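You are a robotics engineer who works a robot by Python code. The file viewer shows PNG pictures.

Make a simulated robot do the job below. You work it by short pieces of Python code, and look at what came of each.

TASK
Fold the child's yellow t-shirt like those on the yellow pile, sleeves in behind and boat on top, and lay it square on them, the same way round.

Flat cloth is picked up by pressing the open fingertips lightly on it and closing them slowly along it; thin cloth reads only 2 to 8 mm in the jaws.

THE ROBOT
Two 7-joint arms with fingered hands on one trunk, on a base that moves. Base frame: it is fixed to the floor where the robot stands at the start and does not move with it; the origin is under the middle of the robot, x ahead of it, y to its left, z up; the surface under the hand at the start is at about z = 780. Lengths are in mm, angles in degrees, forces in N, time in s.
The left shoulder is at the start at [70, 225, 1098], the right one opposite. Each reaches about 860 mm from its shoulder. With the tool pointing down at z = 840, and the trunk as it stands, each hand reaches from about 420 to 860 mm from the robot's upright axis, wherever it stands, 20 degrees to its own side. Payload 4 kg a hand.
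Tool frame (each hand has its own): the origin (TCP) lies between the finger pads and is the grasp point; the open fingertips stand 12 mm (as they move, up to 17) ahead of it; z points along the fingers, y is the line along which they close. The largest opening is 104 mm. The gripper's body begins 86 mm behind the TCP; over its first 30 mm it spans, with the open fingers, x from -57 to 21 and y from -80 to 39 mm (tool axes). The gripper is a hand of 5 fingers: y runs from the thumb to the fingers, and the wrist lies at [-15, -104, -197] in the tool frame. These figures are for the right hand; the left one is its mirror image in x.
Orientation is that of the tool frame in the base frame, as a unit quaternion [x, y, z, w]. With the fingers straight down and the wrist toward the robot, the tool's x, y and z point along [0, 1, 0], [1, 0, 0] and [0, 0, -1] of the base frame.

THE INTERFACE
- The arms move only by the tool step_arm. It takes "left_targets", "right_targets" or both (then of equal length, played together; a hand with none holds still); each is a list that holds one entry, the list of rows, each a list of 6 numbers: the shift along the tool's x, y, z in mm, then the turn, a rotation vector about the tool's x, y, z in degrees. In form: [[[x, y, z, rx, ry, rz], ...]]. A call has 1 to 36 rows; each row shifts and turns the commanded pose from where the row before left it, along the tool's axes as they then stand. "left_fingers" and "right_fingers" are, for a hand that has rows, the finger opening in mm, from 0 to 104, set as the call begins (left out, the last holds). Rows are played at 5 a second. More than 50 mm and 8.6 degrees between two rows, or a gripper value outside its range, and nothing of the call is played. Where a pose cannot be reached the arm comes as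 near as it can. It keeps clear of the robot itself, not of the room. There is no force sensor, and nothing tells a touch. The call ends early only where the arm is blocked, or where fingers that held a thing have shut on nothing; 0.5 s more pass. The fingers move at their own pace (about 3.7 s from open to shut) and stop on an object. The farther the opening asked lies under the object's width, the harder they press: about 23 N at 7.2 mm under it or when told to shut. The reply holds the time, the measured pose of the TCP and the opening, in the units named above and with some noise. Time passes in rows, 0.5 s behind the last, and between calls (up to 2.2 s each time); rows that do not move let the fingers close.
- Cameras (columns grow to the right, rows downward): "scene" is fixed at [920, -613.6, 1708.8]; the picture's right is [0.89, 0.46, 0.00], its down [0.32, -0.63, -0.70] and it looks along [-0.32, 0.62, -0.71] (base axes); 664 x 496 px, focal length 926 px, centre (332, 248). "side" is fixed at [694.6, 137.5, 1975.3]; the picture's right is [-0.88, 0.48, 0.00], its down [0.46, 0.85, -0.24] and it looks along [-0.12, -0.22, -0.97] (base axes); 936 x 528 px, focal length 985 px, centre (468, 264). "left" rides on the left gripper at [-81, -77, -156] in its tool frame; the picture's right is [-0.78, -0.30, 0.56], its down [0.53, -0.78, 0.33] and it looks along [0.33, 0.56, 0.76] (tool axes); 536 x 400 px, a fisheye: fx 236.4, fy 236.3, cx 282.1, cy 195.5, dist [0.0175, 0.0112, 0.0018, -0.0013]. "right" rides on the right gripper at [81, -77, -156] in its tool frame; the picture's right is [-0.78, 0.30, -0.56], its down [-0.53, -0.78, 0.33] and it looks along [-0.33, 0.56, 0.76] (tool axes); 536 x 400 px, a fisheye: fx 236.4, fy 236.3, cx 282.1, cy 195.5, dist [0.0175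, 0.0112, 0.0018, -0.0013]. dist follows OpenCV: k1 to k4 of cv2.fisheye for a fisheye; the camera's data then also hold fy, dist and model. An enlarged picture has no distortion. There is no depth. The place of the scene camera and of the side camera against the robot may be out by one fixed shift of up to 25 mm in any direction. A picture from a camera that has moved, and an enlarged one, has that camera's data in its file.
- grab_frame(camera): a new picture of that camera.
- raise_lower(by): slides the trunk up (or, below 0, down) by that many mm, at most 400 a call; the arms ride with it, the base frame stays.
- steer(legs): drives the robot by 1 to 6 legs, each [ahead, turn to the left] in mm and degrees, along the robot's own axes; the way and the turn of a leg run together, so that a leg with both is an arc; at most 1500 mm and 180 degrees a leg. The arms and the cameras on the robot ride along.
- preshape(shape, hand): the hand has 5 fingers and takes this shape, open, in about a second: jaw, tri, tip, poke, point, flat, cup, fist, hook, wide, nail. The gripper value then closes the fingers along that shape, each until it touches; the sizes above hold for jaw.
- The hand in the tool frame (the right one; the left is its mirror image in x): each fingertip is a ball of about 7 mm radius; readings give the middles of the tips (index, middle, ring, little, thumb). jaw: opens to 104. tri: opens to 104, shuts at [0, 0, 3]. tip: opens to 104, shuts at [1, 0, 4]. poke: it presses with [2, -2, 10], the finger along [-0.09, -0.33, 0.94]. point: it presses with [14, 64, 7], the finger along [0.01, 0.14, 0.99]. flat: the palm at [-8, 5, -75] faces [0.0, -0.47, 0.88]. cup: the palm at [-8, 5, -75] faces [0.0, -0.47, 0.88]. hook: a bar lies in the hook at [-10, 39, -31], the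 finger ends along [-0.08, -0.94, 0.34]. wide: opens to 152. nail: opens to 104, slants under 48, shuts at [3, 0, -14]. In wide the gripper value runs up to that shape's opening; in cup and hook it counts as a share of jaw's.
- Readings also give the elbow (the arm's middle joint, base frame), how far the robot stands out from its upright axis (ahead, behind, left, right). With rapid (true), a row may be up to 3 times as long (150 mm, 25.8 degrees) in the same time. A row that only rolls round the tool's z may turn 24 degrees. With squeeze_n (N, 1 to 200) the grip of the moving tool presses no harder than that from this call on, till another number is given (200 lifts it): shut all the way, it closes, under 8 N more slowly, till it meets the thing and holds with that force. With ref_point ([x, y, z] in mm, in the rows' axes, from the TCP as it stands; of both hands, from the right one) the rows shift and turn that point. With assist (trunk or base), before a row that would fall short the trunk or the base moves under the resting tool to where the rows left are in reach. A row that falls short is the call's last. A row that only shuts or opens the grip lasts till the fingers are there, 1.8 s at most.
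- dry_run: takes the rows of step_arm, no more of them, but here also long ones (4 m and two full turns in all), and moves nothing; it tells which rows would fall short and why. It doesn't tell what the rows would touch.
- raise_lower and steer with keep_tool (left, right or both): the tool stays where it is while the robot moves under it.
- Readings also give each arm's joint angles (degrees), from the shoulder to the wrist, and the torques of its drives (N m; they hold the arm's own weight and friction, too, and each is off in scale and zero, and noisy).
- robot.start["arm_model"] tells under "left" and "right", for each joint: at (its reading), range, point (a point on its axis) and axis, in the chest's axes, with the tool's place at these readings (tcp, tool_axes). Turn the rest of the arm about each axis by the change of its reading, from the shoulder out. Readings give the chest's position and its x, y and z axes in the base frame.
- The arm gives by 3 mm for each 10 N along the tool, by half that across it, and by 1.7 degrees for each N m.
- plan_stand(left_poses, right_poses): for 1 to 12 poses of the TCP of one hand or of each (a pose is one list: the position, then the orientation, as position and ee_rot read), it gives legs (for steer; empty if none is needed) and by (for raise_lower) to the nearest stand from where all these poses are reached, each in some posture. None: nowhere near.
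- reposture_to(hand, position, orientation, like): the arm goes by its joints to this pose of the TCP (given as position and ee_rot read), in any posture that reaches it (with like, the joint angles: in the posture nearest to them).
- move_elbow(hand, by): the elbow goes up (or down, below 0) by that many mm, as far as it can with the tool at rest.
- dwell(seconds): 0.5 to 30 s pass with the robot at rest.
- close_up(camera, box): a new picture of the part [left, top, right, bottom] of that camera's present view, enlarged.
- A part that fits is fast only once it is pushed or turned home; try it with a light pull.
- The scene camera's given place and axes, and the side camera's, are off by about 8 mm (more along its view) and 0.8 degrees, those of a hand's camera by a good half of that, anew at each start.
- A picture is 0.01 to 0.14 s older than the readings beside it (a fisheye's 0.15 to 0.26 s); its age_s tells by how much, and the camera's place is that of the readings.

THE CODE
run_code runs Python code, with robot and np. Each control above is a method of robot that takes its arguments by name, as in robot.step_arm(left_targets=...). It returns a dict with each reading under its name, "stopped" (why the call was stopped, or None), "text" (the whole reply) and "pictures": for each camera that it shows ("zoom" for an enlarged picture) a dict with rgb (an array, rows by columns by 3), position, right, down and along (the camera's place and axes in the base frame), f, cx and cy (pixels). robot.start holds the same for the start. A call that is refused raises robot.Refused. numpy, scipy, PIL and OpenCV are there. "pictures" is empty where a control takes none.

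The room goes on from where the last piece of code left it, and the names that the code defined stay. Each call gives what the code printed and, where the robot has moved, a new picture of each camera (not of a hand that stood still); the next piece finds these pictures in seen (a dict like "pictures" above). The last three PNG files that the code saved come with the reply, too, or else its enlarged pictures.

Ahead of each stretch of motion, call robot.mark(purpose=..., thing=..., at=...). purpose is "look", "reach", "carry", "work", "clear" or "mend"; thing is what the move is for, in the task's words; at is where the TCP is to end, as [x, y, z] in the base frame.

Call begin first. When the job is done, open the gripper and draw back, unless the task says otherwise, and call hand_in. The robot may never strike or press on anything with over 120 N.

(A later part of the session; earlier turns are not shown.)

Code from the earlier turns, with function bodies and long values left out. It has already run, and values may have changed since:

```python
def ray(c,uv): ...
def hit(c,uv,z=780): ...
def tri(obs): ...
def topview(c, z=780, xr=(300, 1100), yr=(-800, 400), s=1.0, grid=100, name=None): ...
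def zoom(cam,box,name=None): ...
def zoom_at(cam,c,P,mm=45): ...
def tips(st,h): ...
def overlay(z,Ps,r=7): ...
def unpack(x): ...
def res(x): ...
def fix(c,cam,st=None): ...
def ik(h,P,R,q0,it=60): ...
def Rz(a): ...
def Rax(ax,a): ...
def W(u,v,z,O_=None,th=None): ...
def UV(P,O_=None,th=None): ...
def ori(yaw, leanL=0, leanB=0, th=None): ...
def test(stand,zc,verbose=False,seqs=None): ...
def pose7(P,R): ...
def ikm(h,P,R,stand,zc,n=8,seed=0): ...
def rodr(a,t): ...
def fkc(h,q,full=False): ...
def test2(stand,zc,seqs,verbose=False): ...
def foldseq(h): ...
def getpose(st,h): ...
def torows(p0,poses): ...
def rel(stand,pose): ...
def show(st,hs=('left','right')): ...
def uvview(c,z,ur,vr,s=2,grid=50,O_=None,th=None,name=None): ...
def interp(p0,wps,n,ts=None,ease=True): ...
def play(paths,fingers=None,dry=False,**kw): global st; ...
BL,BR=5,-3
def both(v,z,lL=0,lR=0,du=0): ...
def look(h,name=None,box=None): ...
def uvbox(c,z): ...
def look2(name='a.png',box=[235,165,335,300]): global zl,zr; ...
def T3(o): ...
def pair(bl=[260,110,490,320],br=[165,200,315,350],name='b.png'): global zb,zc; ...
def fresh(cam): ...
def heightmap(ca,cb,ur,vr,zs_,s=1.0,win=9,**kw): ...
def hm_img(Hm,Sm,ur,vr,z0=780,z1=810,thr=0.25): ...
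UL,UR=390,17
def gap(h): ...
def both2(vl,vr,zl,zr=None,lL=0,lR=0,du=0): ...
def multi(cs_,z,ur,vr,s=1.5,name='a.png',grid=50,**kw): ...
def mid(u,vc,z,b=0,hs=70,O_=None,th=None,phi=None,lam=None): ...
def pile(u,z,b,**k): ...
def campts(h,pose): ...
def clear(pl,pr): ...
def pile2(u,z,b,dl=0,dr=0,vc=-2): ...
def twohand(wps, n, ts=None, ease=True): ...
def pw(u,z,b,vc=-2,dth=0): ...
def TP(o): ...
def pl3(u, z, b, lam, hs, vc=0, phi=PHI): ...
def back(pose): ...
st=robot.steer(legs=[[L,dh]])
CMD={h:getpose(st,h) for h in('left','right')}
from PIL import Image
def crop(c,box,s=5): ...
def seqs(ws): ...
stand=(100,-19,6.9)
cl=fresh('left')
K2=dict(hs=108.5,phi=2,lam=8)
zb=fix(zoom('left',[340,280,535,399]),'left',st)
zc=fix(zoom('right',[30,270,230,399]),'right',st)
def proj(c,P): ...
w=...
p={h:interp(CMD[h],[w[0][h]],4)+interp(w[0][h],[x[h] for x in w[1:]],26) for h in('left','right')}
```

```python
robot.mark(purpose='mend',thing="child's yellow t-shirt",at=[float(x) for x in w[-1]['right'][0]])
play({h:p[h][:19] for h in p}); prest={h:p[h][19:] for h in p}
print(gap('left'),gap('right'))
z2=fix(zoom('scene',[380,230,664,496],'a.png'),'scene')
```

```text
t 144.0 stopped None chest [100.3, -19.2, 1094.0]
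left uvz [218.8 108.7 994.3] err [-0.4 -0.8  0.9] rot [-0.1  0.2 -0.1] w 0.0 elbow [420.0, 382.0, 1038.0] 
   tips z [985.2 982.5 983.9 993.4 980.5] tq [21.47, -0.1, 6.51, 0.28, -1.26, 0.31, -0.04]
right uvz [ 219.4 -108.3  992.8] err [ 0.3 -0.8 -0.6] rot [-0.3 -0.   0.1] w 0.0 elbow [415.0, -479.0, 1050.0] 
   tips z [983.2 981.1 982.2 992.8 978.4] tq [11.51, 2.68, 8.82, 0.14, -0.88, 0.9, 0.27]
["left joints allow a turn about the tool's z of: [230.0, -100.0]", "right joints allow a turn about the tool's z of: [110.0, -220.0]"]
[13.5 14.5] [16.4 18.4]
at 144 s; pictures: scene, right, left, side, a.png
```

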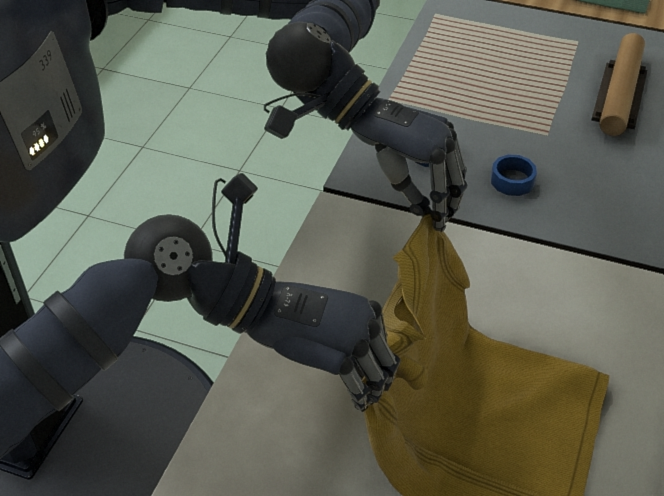

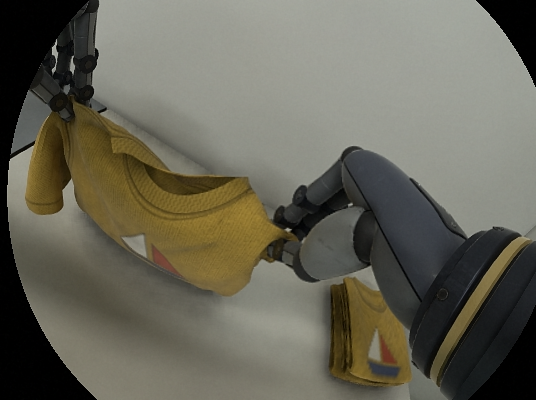

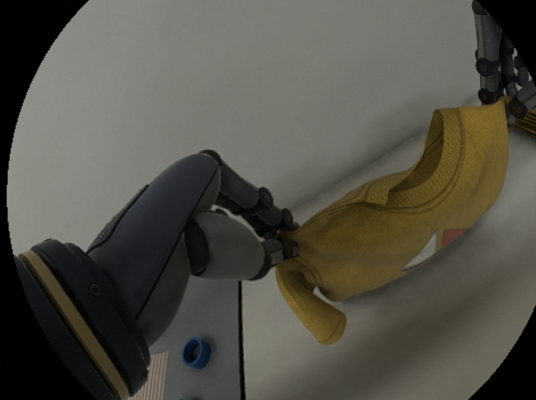

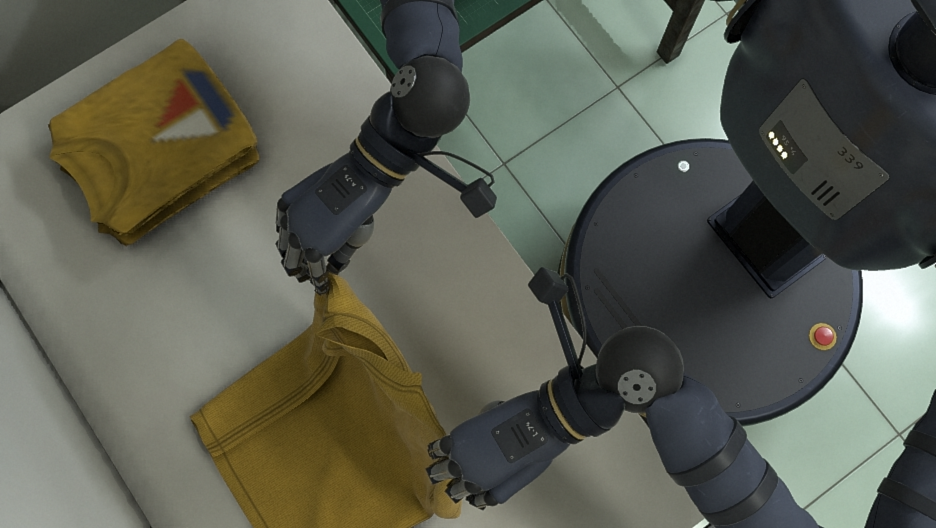

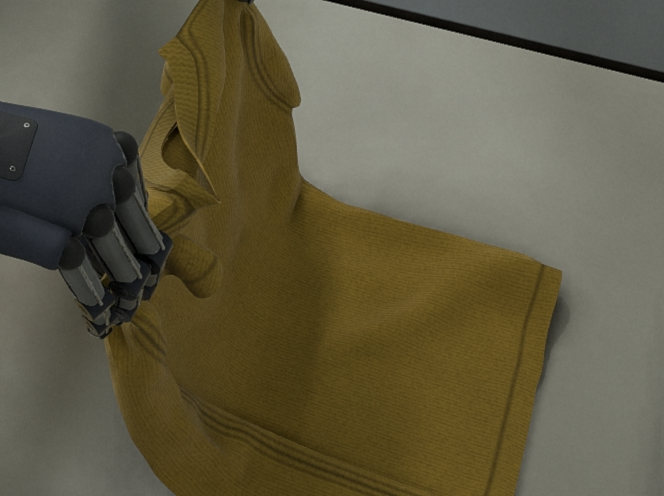

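```python
z1=fix(zoom('side',[170,260,500,528]),'side')
multi([z1,z2],786,(180,500),(-160,200),s=2.2,name='a.png',grid=50)
zb=fix(zoom('left',[255,230,385,360]),'left',st); zc=fix(zoom('right',[10,90,140,220]),'right',st)
Image.fromarray(np.hstack([zb['rgb'],zc['rgb']])).save('b.png')
z3=fix(zoom('scene',[380,195,500,345],'c.png'),'scene')
```

```text
at 146 s; pictures: b.png, c.png
```

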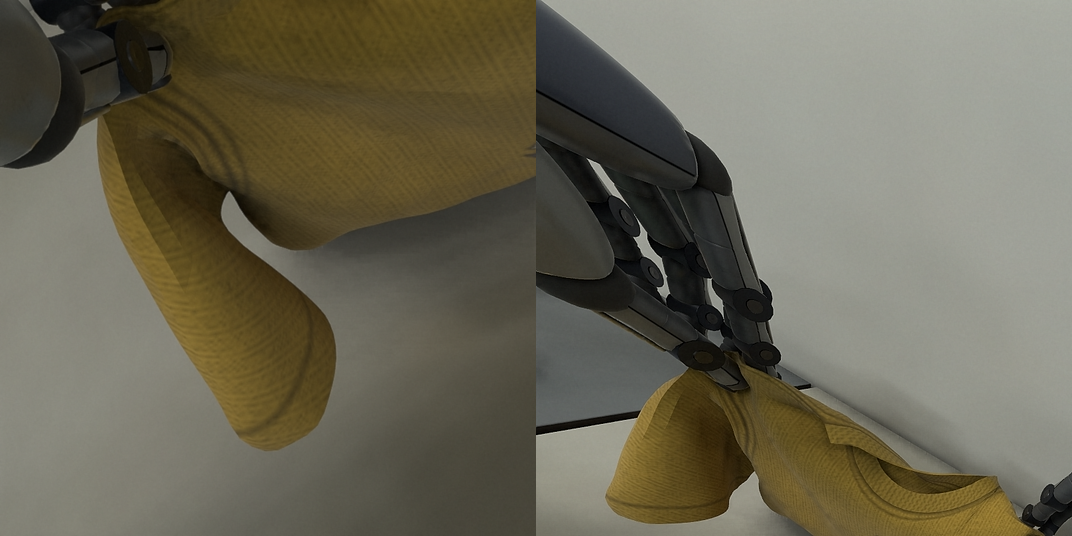

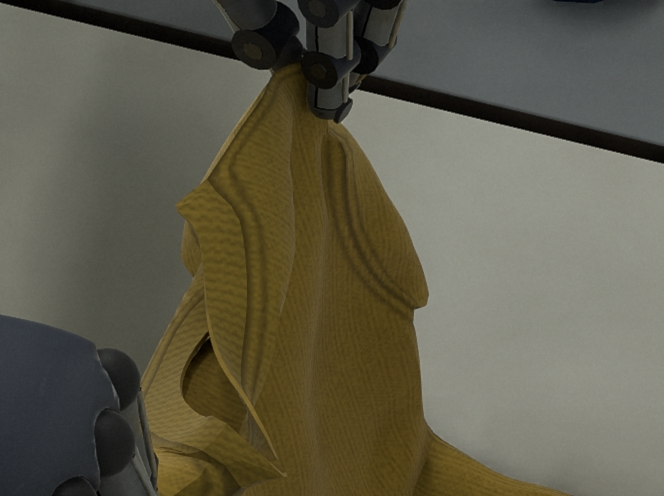

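View /tmp/a.png

```text
The path /tmp/a.png does not exist. Please provide a valid path.
```

```python
import os; print(os.getcwd())
print('tip',T3([(zb,(262,449)),(zc,(607-536,502))]),'low',T3([(zb,(333,340)),(zc,(728-536,510))]),'armpit',T3([(zb,(228,190)),(zc,(755-536,470))]))
multi([z1,z2],786,(180,500),(-160,200),s=2.2,name='a.png',grid=50)
```

```text
/workdir/runs/start0
tip (array([165.1, 139.4, 887.8]), [1.5, 1.5]) low (array([200.3, 117.3, 858.8]), [6.1, 6.1]) armpit (array([245.4, 132.7, 874.1]), [2.2, 2.2])
at 146 s; pictures: none, as the robot has not moved
```

View /workdir/runs/start0/a.png

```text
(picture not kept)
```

```python
def proj(c,P):
    d=np.asarray(P,float)-np.asarray(c['position']); x=d@np.asarray(c['right']); y=d@np.asarray(c['down']); z=d@np.asarray(c['along'])
    if c.get('model')=='fisheye':
        r=np.hypot(x,y); th=np.arctan2(r,z); k=c['dist']; td=th*(1+k[0]*th**2+k[1]*th**4+k[2]*th**6+k[3]*th**8); r=np.maximum(r,1e-9)
        return np.stack([c['cx']+c['f']*td*x/r,c['cy']+c['fy']*td*y/r],-1)
    z=np.where(z>1e-6,z,1e-6)
    return np.stack([c['cx']+c['f']*x/z,c['cy']+c['f']*y/z],-1)
print(proj(cl,hit(cl,(300,250),790)))
multi([z1,z2],786,(180,500),(-160,200),s=2.2,name='a.png',grid=50)
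```

```text
[300. 250.]
at 146 s; pictures: a.png
```

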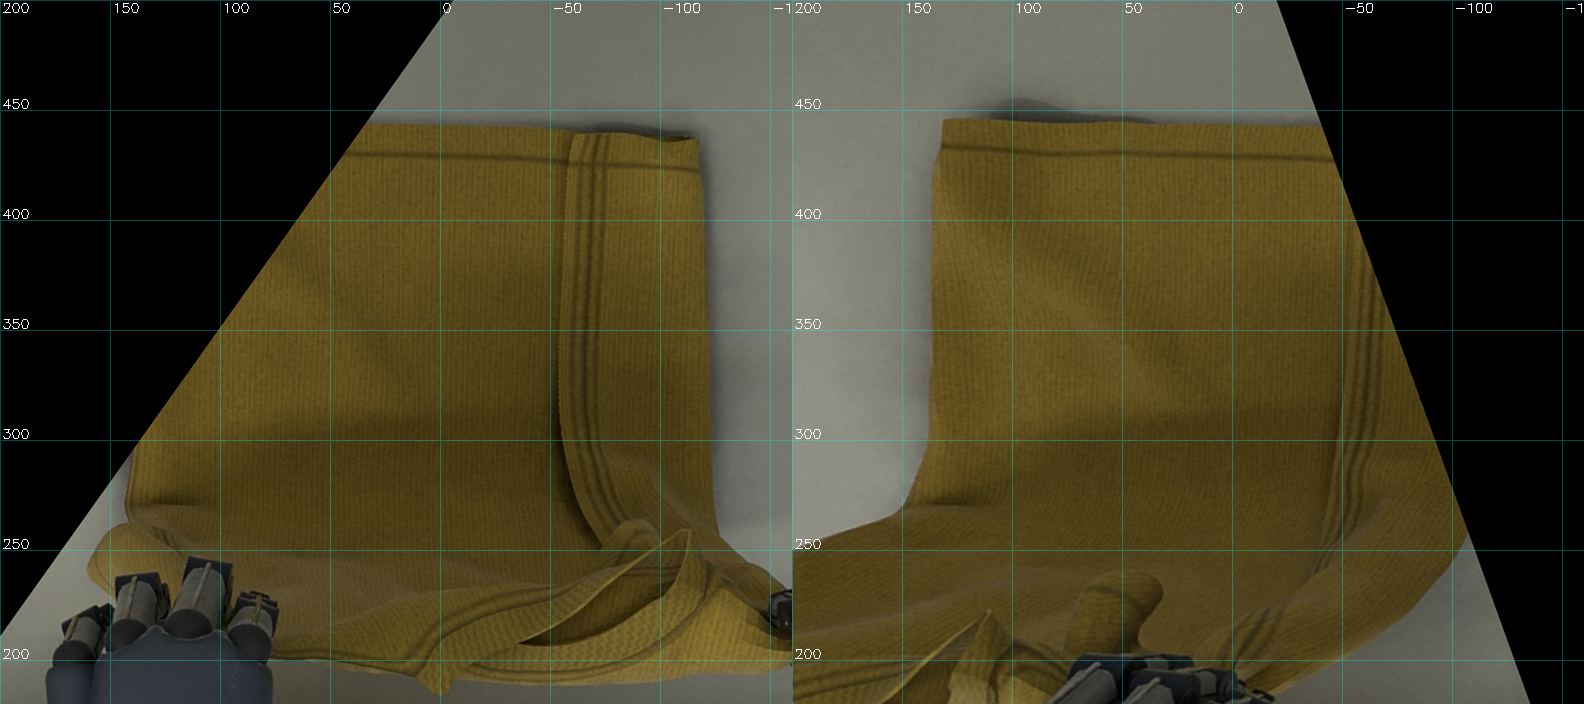

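```python
def sh2(u,vc,z,b,hs=108,yl=-2,yr=2,ll=8,lr=-8,dzl=0,dul=0):
    return {'left':(W(u+dul,vc+hs,z+dzl),ori(yl,ll,b)),'right':(W(u,vc-hs,z),ori(yr,lr,b))}
w=[sh2(185,30,972,18,yl=-8,ll=4),sh2(150,58,942,12,hs=107.5,yl=-16,ll=0)]
print(clear(w[-1]['left'],w[-1]['right']))
robot.mark(purpose='mend',thing="child's yellow t-shirt",at=[float(x) for x in w[-1]['left'][0]])
play({h:interp(CMD[h],[x[h] for x in w],7) for h in('left','right')})
print(gap('left'),gap('right'))
zb=fix(zoom('left',[220,220,380,380]),'left',st); zc=fix(zoom('right',[10,80,150,220]),'right',st)
Image.fromarray(np.hstack([zb['rgb'],zc['rgb']])).save('b.png')
```

```text
47.46967508180907
t 147.9 stopped None chest [100.2, -19.1, 1095.6]
left uvz [148.8 164.6 943.1] err [-1.2 -0.9  1.1] rot [-0.1 -0.1  0.1] w 0.0 elbow [378.0, 437.0, 1039.0] 
   tips z [931.5 931.8 937.2 950.  930.6] tq [18.26, 0.53, 6.27, 0.1, -1.19, 0.28, 0.02]
right uvz [150.  -50.4 941.3] err [-0.  -0.9 -0.7] rot [ 0.2  0.1 -0.1] w 0.0 elbow [439.0, -451.0, 1035.0] 
   tips z [930.9 928.7 930.5 941.1 928.8] tq [11.74, 1.69, 8.09, 0.05, -0.88, 0.62, 0.29]
["left joints allow a turn about the tool's z of: [230.0, -100.0]", "right joints allow a turn about the tool's z of: [100.0, -230.0]"]
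[12.7 12.9] [16.4 18.4]
at 148 s; pictures: scene, right, left, side, b.png
```

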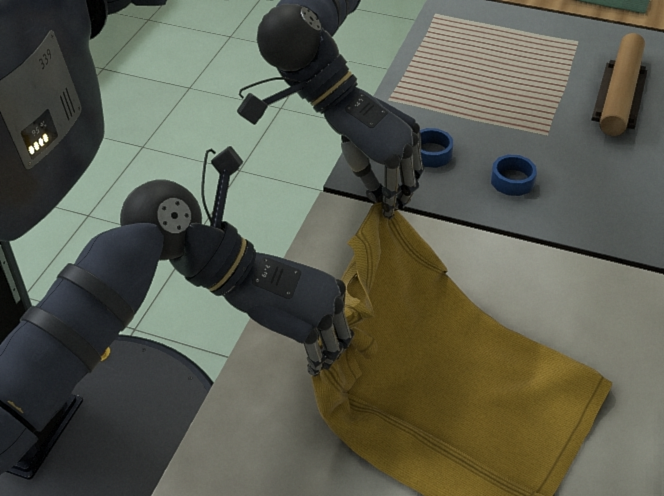

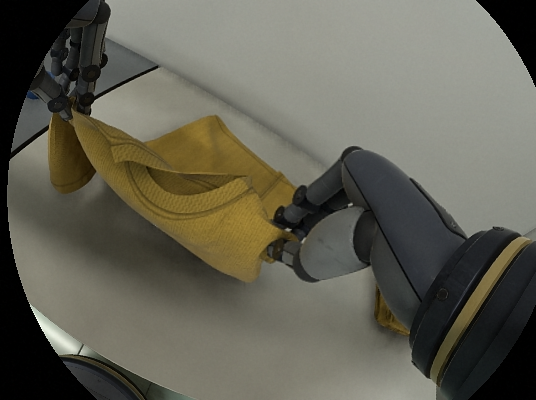

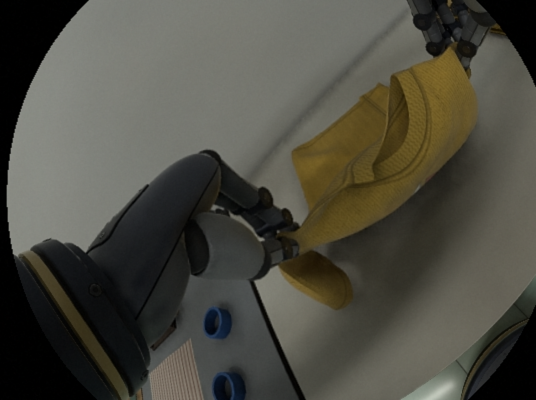

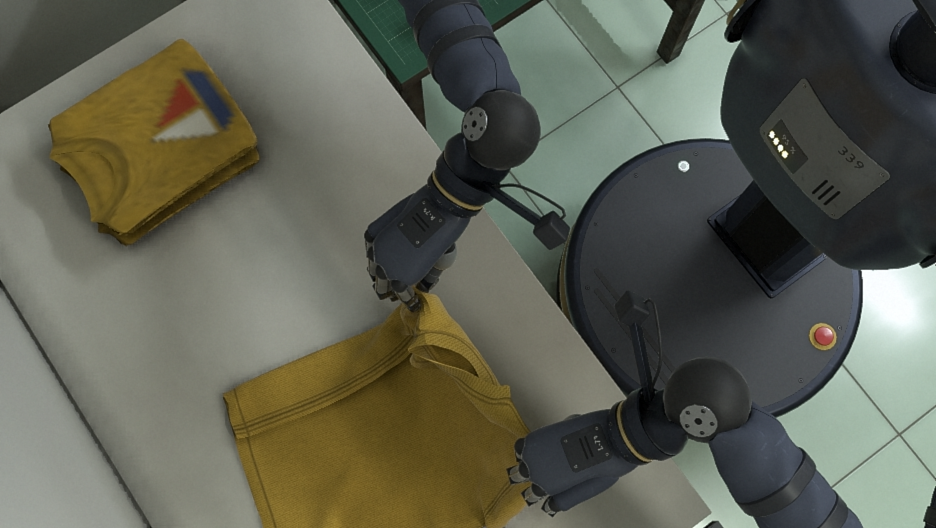

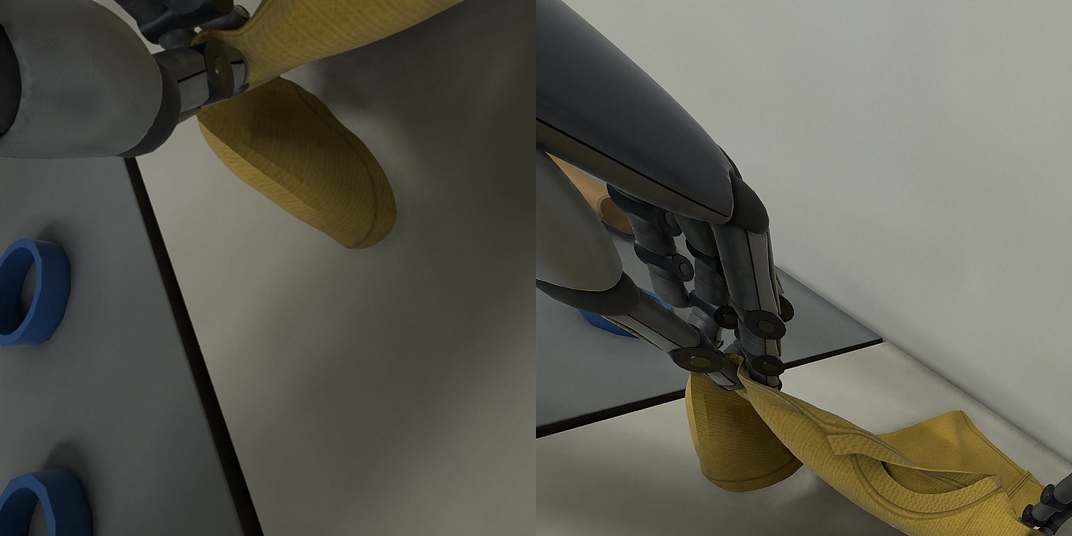

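```python
print('tip',T3([(zb,(350,247)),(zc,(703-536,474))]),'mid',T3([(zb,(396,212)),(zc,(740-536,491))]),'low',T3([(zb,(352,135)),(zc,(800-536,467))]))
cs=fresh('side'); cc=fresh('scene')
multi([cs,cc],786,(100,500),(-200,250),s=1.7,name='a.png',grid=50)
z3=fix(zoom('scene',[290,180,490,420],'c.png'),'scene')
```

```text
tip (array([123.6, 203.4, 826.6]), [0.4, 0.4]) mid (array([126.1, 180.8, 817.6]), [1.2, 1.2]) low (array([179.3, 182.5, 797.2]), [4.5, 4.5])
at 149 s; pictures: a.png, c.png
```

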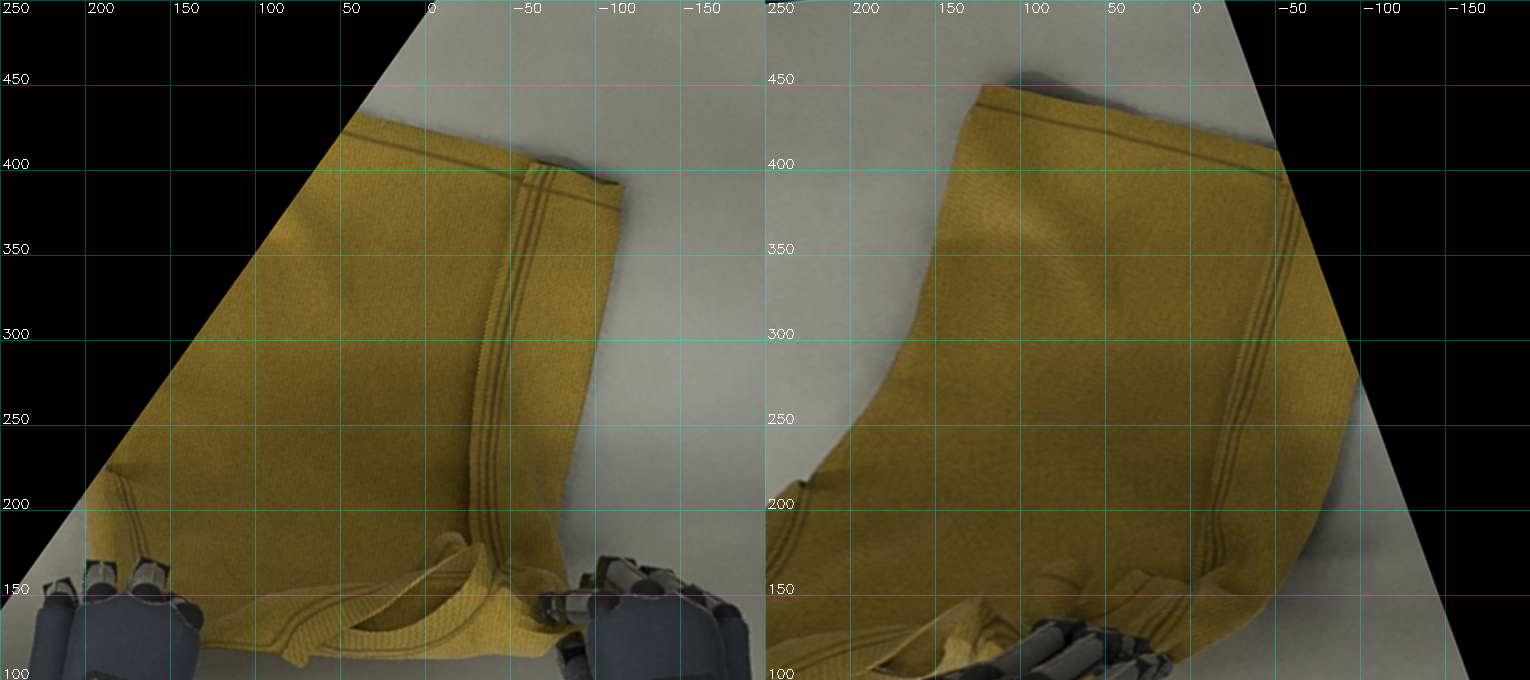

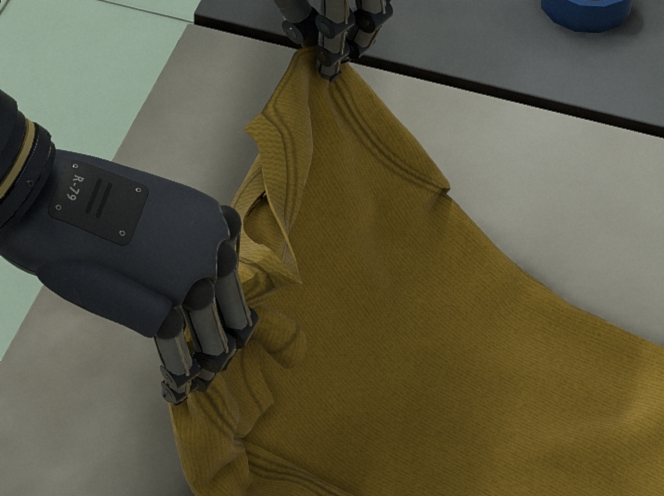

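```python
def two(L,R,b,yl=-16,yr=2,ll=0,lr=-8,bl=None):
    return {'left':(W(*L),ori(yl,ll,b if bl is None else bl)),'right':(W(*R),ori(yr,lr,b))}
wa=[two((190,180,945),(180,-32,941),12),two((205,184,922),(192,-28,922),12)]
wb=[two((165,158,885),(150,-30,885),10,yr=5,ll=4),two((110,125,842),(98,-33,842),8,yr=9,ll=8,lr=-9),two((72,112,806),(60,-35,806),6,yr=10,ll=10,lr=-10)]
print([round(clear(x['left'],x['right'])) for x in wa+wb]); print(test2(stand,1095,seqs(wa+wb)))
pp={h:interp(CMD[h],[x[h] for x in wa],5)+interp(wa[-1][h],[x[h] for x in wb],11) for h in('left','right')}
r=play(pp,dry=True)
```

```text
[43, 43, 35, 27, 27]
{'left': [26, 29, 23, 17, 14], 'right': [22, 24, 17, 10, 6]}
every row is in reach
left fingertips at the last pose, as now bent (base frame): [[538.0, 50.0, 803.0], [539.0, 67.0, 801.0], [538.0, 86.0, 802.0], [541.0, 102.0, 812.0], [529.0, 59.0, 802.0]]
right fingertips at the last pose, as now bent (base frame): [[543.0, -79.0, 802.0], [547.0, -97.0, 798.0], [548.0, -114.0, 801.0], [555.0, -130.0, 810.0], [531.0, -90.0, 801.0]]
at 149 s; pictures: scene, side
```

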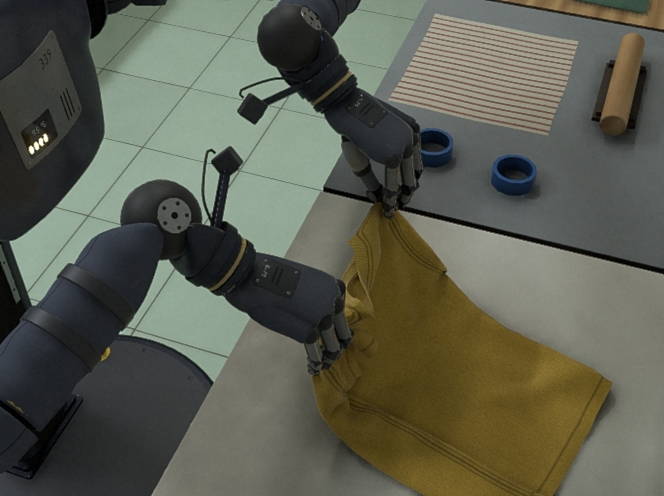

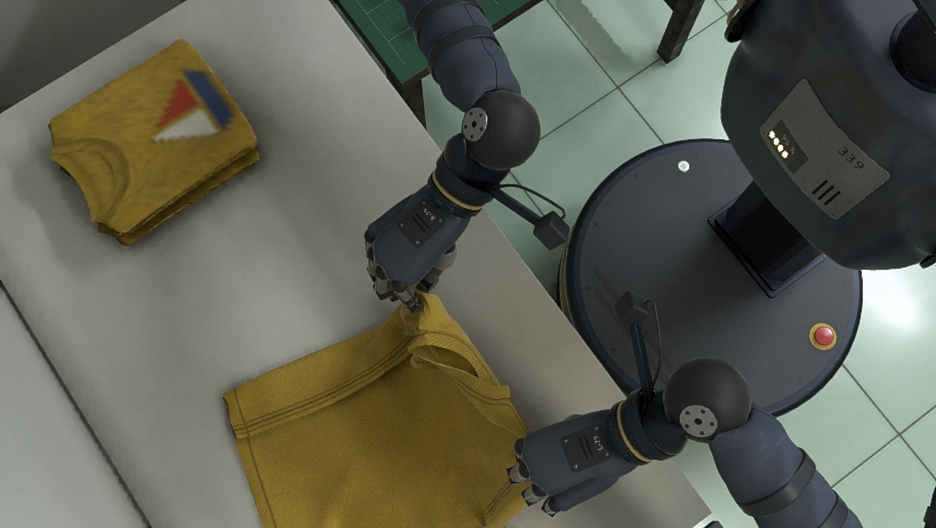

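```python
robot.mark(purpose='mend',thing="child's yellow t-shirt",at=[float(x) for x in wb[-1]['left'][0]])
play({h:pp[h][:12] for h in pp})
print(gap('left'),gap('right'))
z3=fix(zoom('scene',[280,200,560,450],'c.png'),'scene')
```

```text
t 152.1 stopped None chest [100.5, -19.0, 1094.6]
left uvz [115.6 127.2 848.4] err [-1.  -0.9  0.9] rot [ 0.1 -0.1  0.1] w 0.0 elbow [361.0, 429.0, 974.0] 
   tips z [837.7 835.7 838.7 849.4 836.1] tq [18.04, 1.29, 5.97, 1.21, -0.93, 0.4, -0.05]
right uvz [102.7 -32.6 845.3] err [ 0.3  0.2 -0.6] rot [-0.2  0.1 -0.1] w 0.0 elbow [416.0, -462.0, 998.0] 
   tips z [834.7 831.7 834.5 845.  833.3] tq [9.79, 3.64, 7.98, 1.99, -0.78, 0.67, 0.23]
["left joints allow a turn about the tool's z of: [230.0, -100.0]", "right joints allow a turn about the tool's z of: [90.0, -240.0]"]
[12.7 12.9] [16.4 17.6]
at 152 s; pictures: scene, right, left, side, c.png
```

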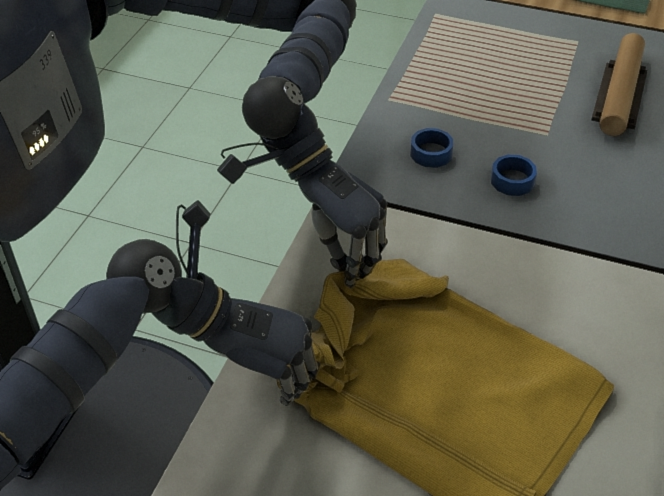

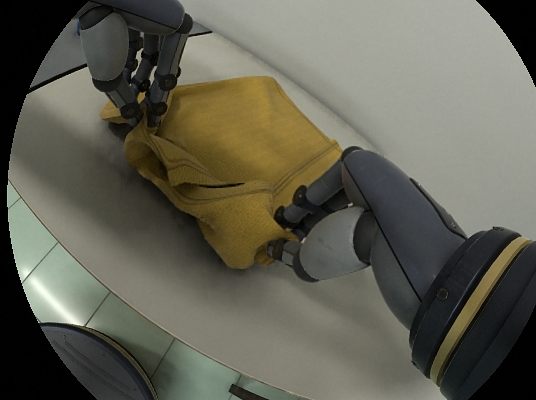

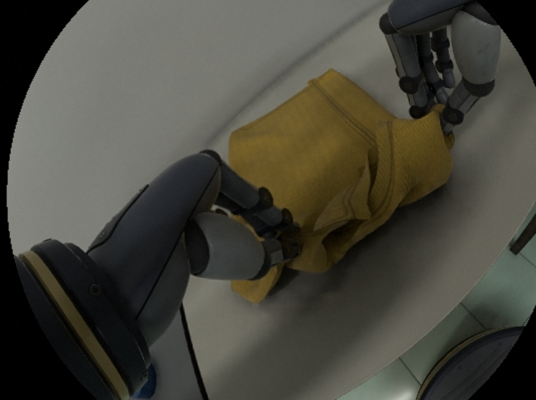

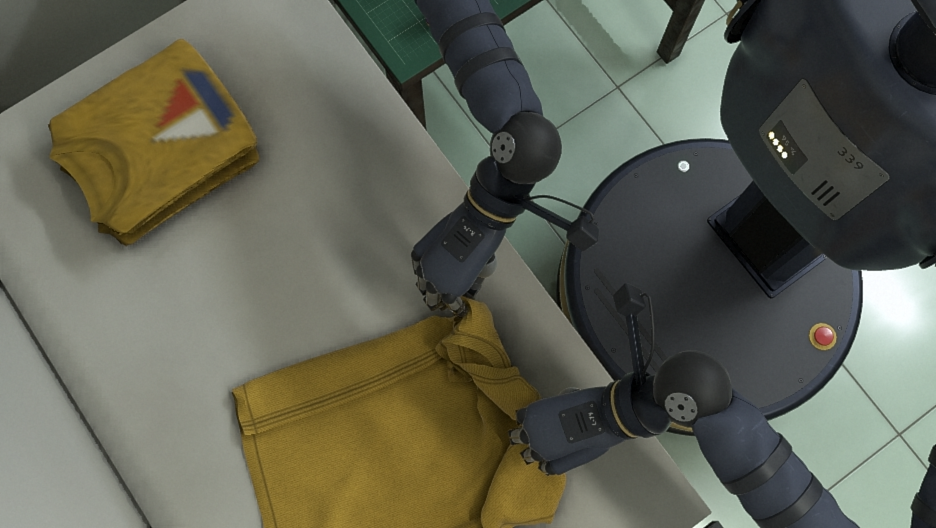

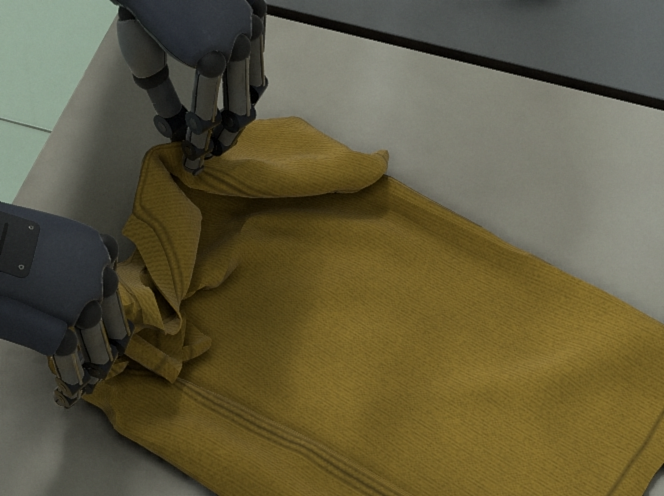

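```python
z1=fix(zoom('side',[380,280,620,528],'b.png'),'side'); cc=fresh('scene'); cs=fresh('side')
multi([cs,z3],786,(30,470),(-150,300),s=1.7,name='a.png',grid=50)
pair([200,220,330,350],[70,70,200,200],'c.png')
```

```text
at 152 s; pictures: b.png, a.png, c.png
```

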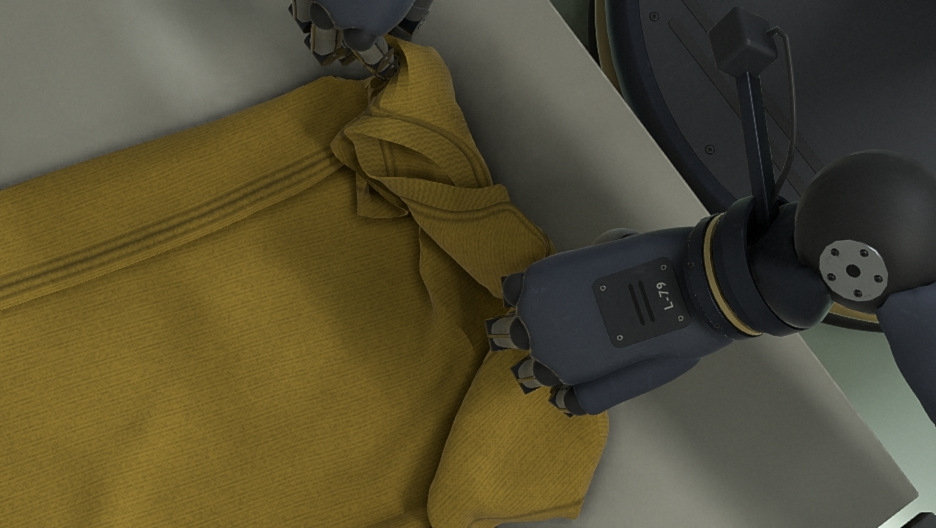

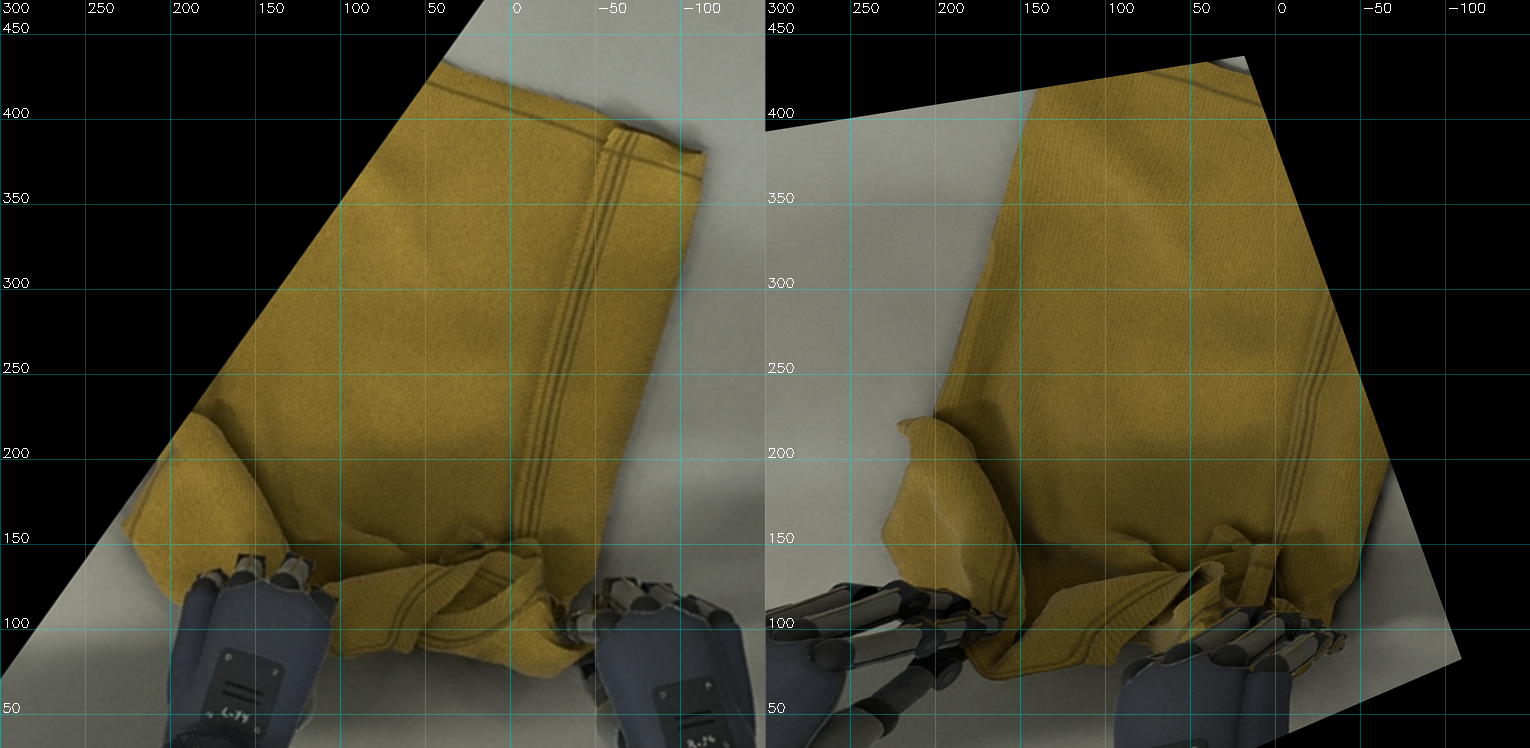

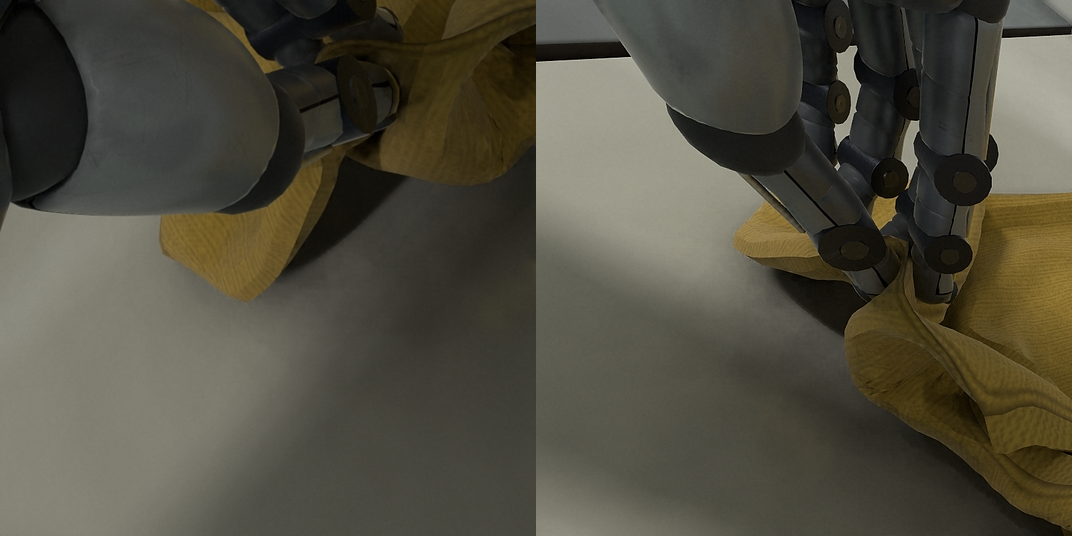

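```python
wb=[two((80,138,830),(76,-31,828),6,yr=8,ll=8,lr=-9),two((50,152,805),(54,-30,806),4,yr=8,ll=8,lr=-9)]
print([round(clear(x['left'],x['right'])) for x in wb]); print(test2(stand,1095,seqs(wb)))
robot.mark(purpose='mend',thing="child's yellow t-shirt",at=[float(x) for x in wb[-1]['left'][0]])
play({h:interp(CMD[h],[x[h] for x in wb],6) for h in('left','right')})
print(gap('left'),gap('right'))
z3=fix(zoom('scene',[240,210,480,430],'c.png'),'scene'); z1=fix(zoom('side',[400,280,640,528],'b.png'),'side')
```

```text
[36, 50]
{'left': [12, 8], 'right': [7, 6]}
t 153.9 stopped None chest [100.2, -19.1, 1094.8]
left uvz [ 48.9 151.  806. ] err [-1.1 -1.   1. ] rot [-0.2  0.1  0.1] w 0.0 elbow [321.0, 454.0, 957.0] 
   tips z [795.2 792.8 795.6 805.9 794.1] tq [15.11, 1.67, 5.18, 1.9, -0.81, 0.27, -0.03]
right uvz [ 53.8 -30.3 805.6] err [-0.2 -0.3 -0.4] rot [-0.1 -0.1 -0.1] w 0.0 elbow [401.0, -466.0, 979.0] 
   tips z [794.8 791.7 794.6 804.8 794.4] tq [9.64, 3.11, 7.18, 2.28, -0.54, 0.56, 0.19]
["left joints allow a turn about the tool's z of: [250.0, -40.0]", "right joints allow a turn about the tool's z of: [90.0, -250.0]"]
[12.7 12.9] [16.4 17.6]
at 154 s; pictures: scene, right, left, side, c.png, b.png
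```

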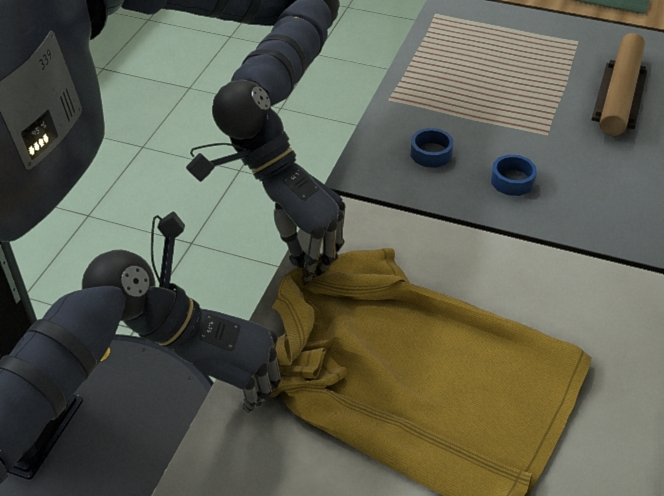

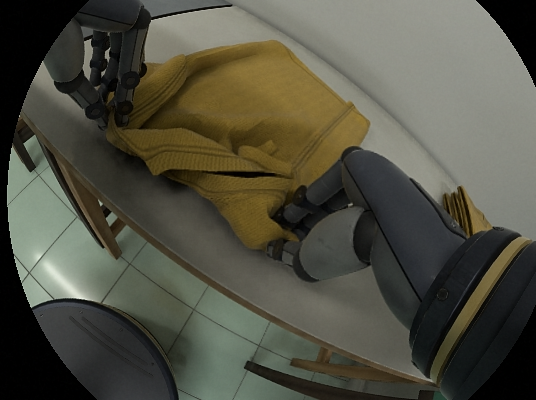

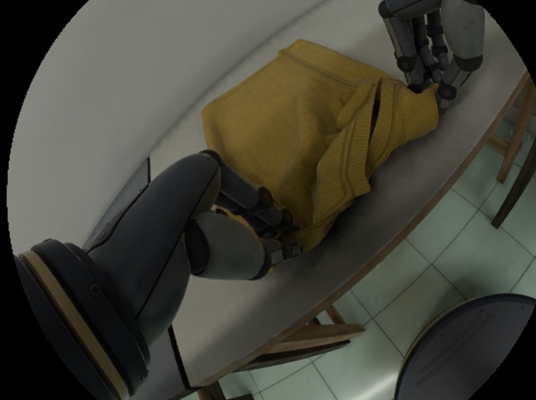

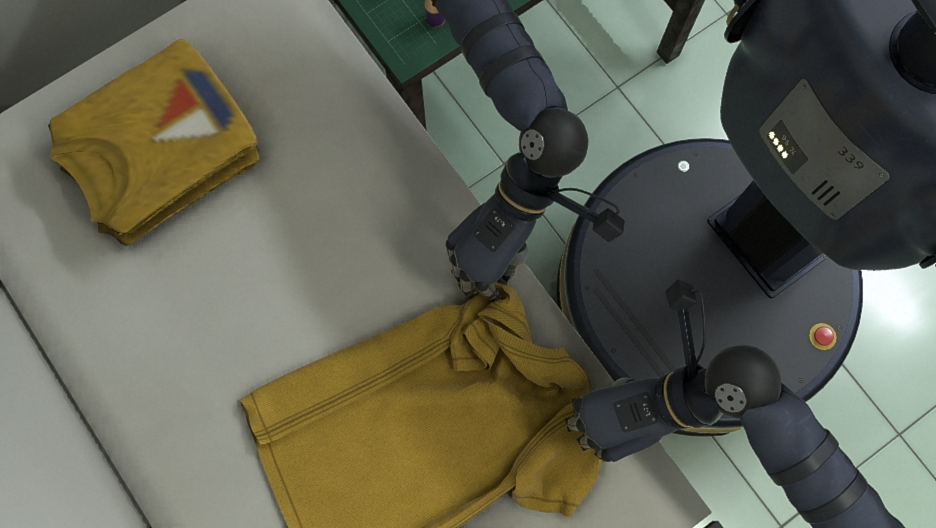

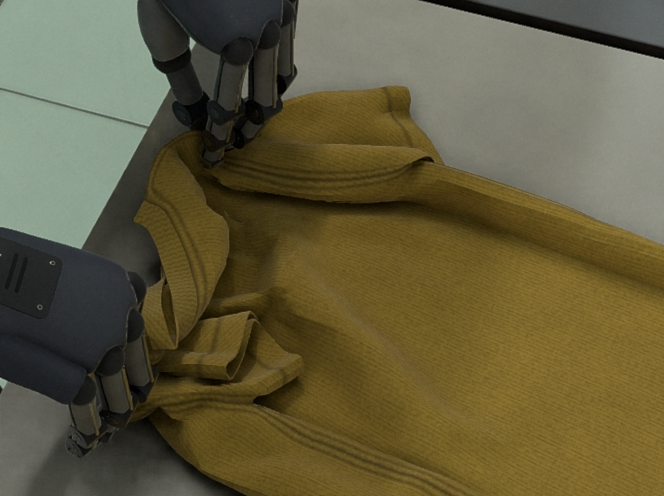

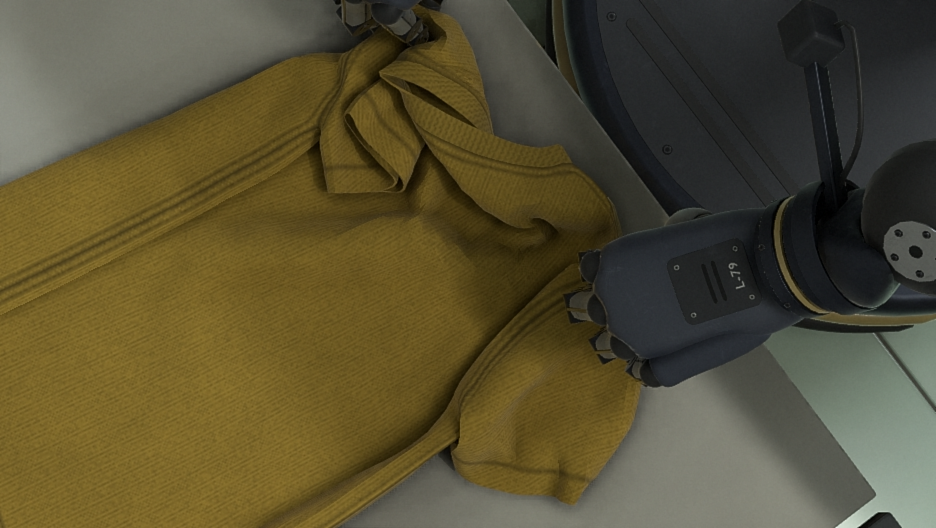

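```python
za=fix(zoom('side',[440,290,560,390],'a.png'),'side'); zs=fix(zoom('scene',[270,320,370,405],'b.png'),'scene')
cs=fresh('side'); cc=fresh('scene')
multi([cs,cc],790,(0,460),(-150,300),s=1.7,name='c.png',grid=50)
```

```text
at 154 s; pictures: a.png, b.png, c.png
```

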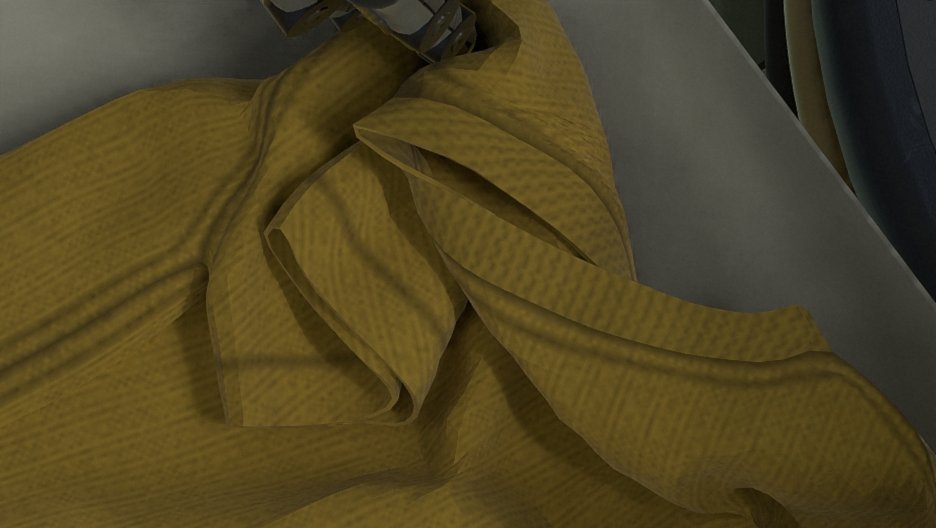

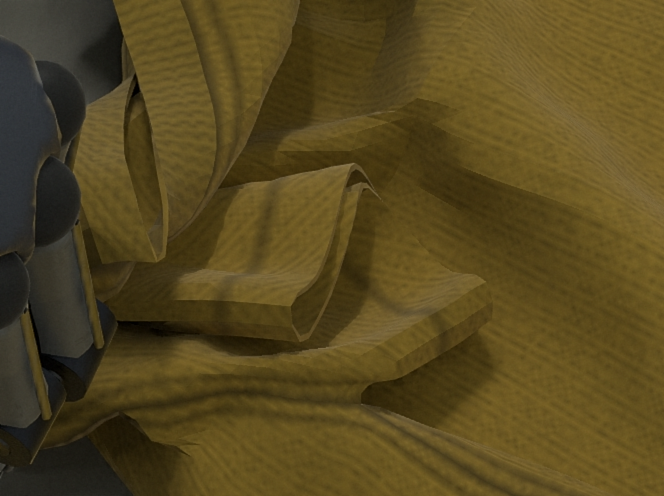

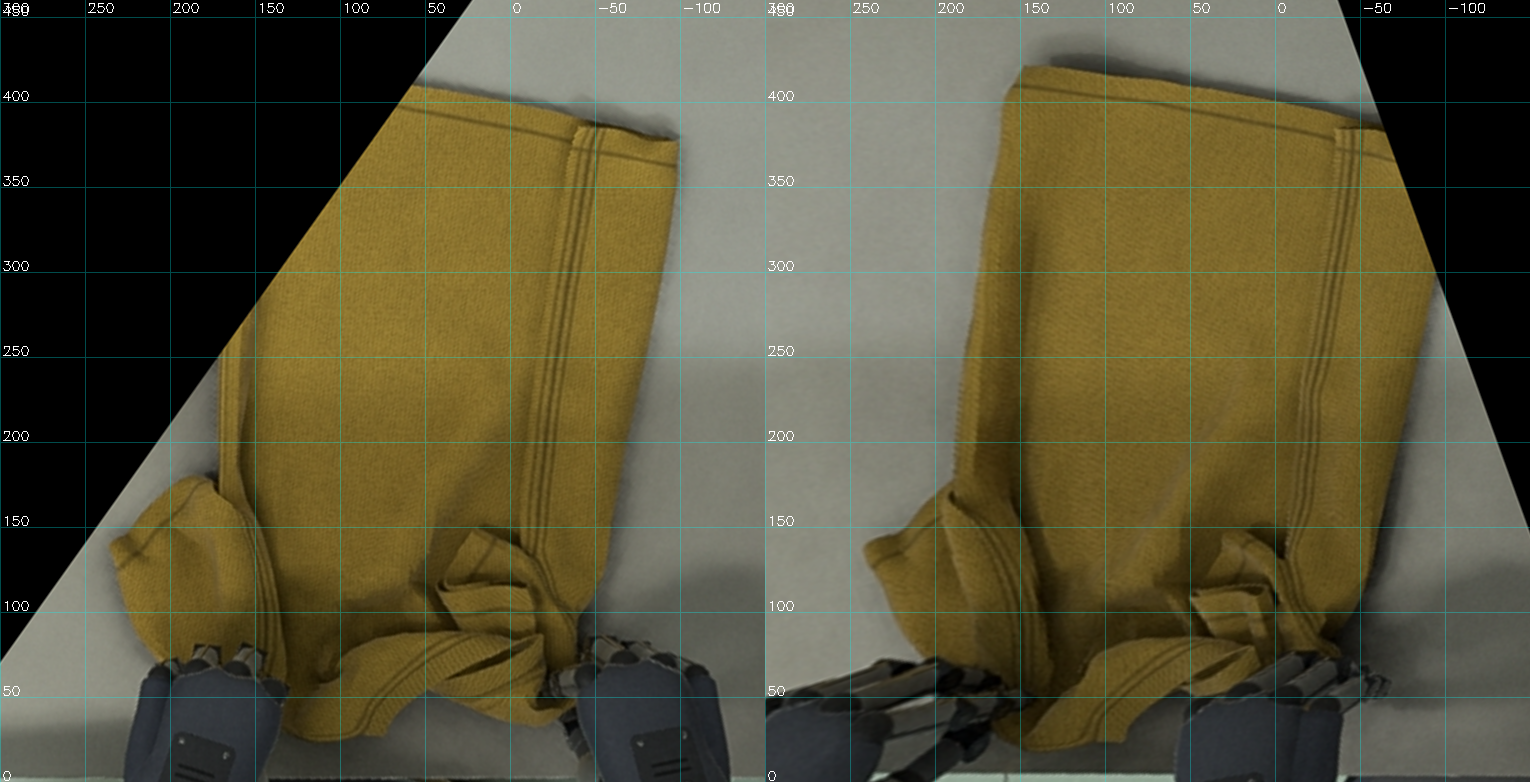

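```python
for n,a_,b_ in[('tip top',(272,230),(292,304)),('tip bottom',(268,240),(304,338)),('fold',(412,415),(356,165)),('low top',(240,425),(484,278)),('low',(226,423),(492,310)),('armpit',(208,265),(362,400)),('collar tip',(356,128),(158,260)),('stitch tip',(318,182),(243,302)),('stitch fold',(448,325),(270,180))]:
    print(n,T3([(za,a_),(zs,b_)]))
pair([310,90,440,220],[200,110,330,240],'a.png')
```

```text
tip top (array([117.4,  -6.5, 816.8]), [0.7, 0.7])
tip bottom (array([119.1,  -6.6, 806.5]), [0.0, 0.0])
fold (array([113.5,  43.3, 799.7]), [1.6, 1.6])
low top (array([147.6,  23.2, 801.7]), [0.4, 0.4])
low (array([149.9,  20.4, 795.7]), [0.0, 0.0])
armpit (array([132.8, -11.1, 797.7]), [0.3, 0.3])
collar tip (array([ 90.6, -12.7, 827.2]), [0.0, 0.0])
stitch tip (array([105.1,  -9. , 815.8]), [1.9, 1.9])
stitch fold (array([ 96.9,  32. , 801.5]), [0.1, 0.1])
at 154 s; pictures: a.png
```

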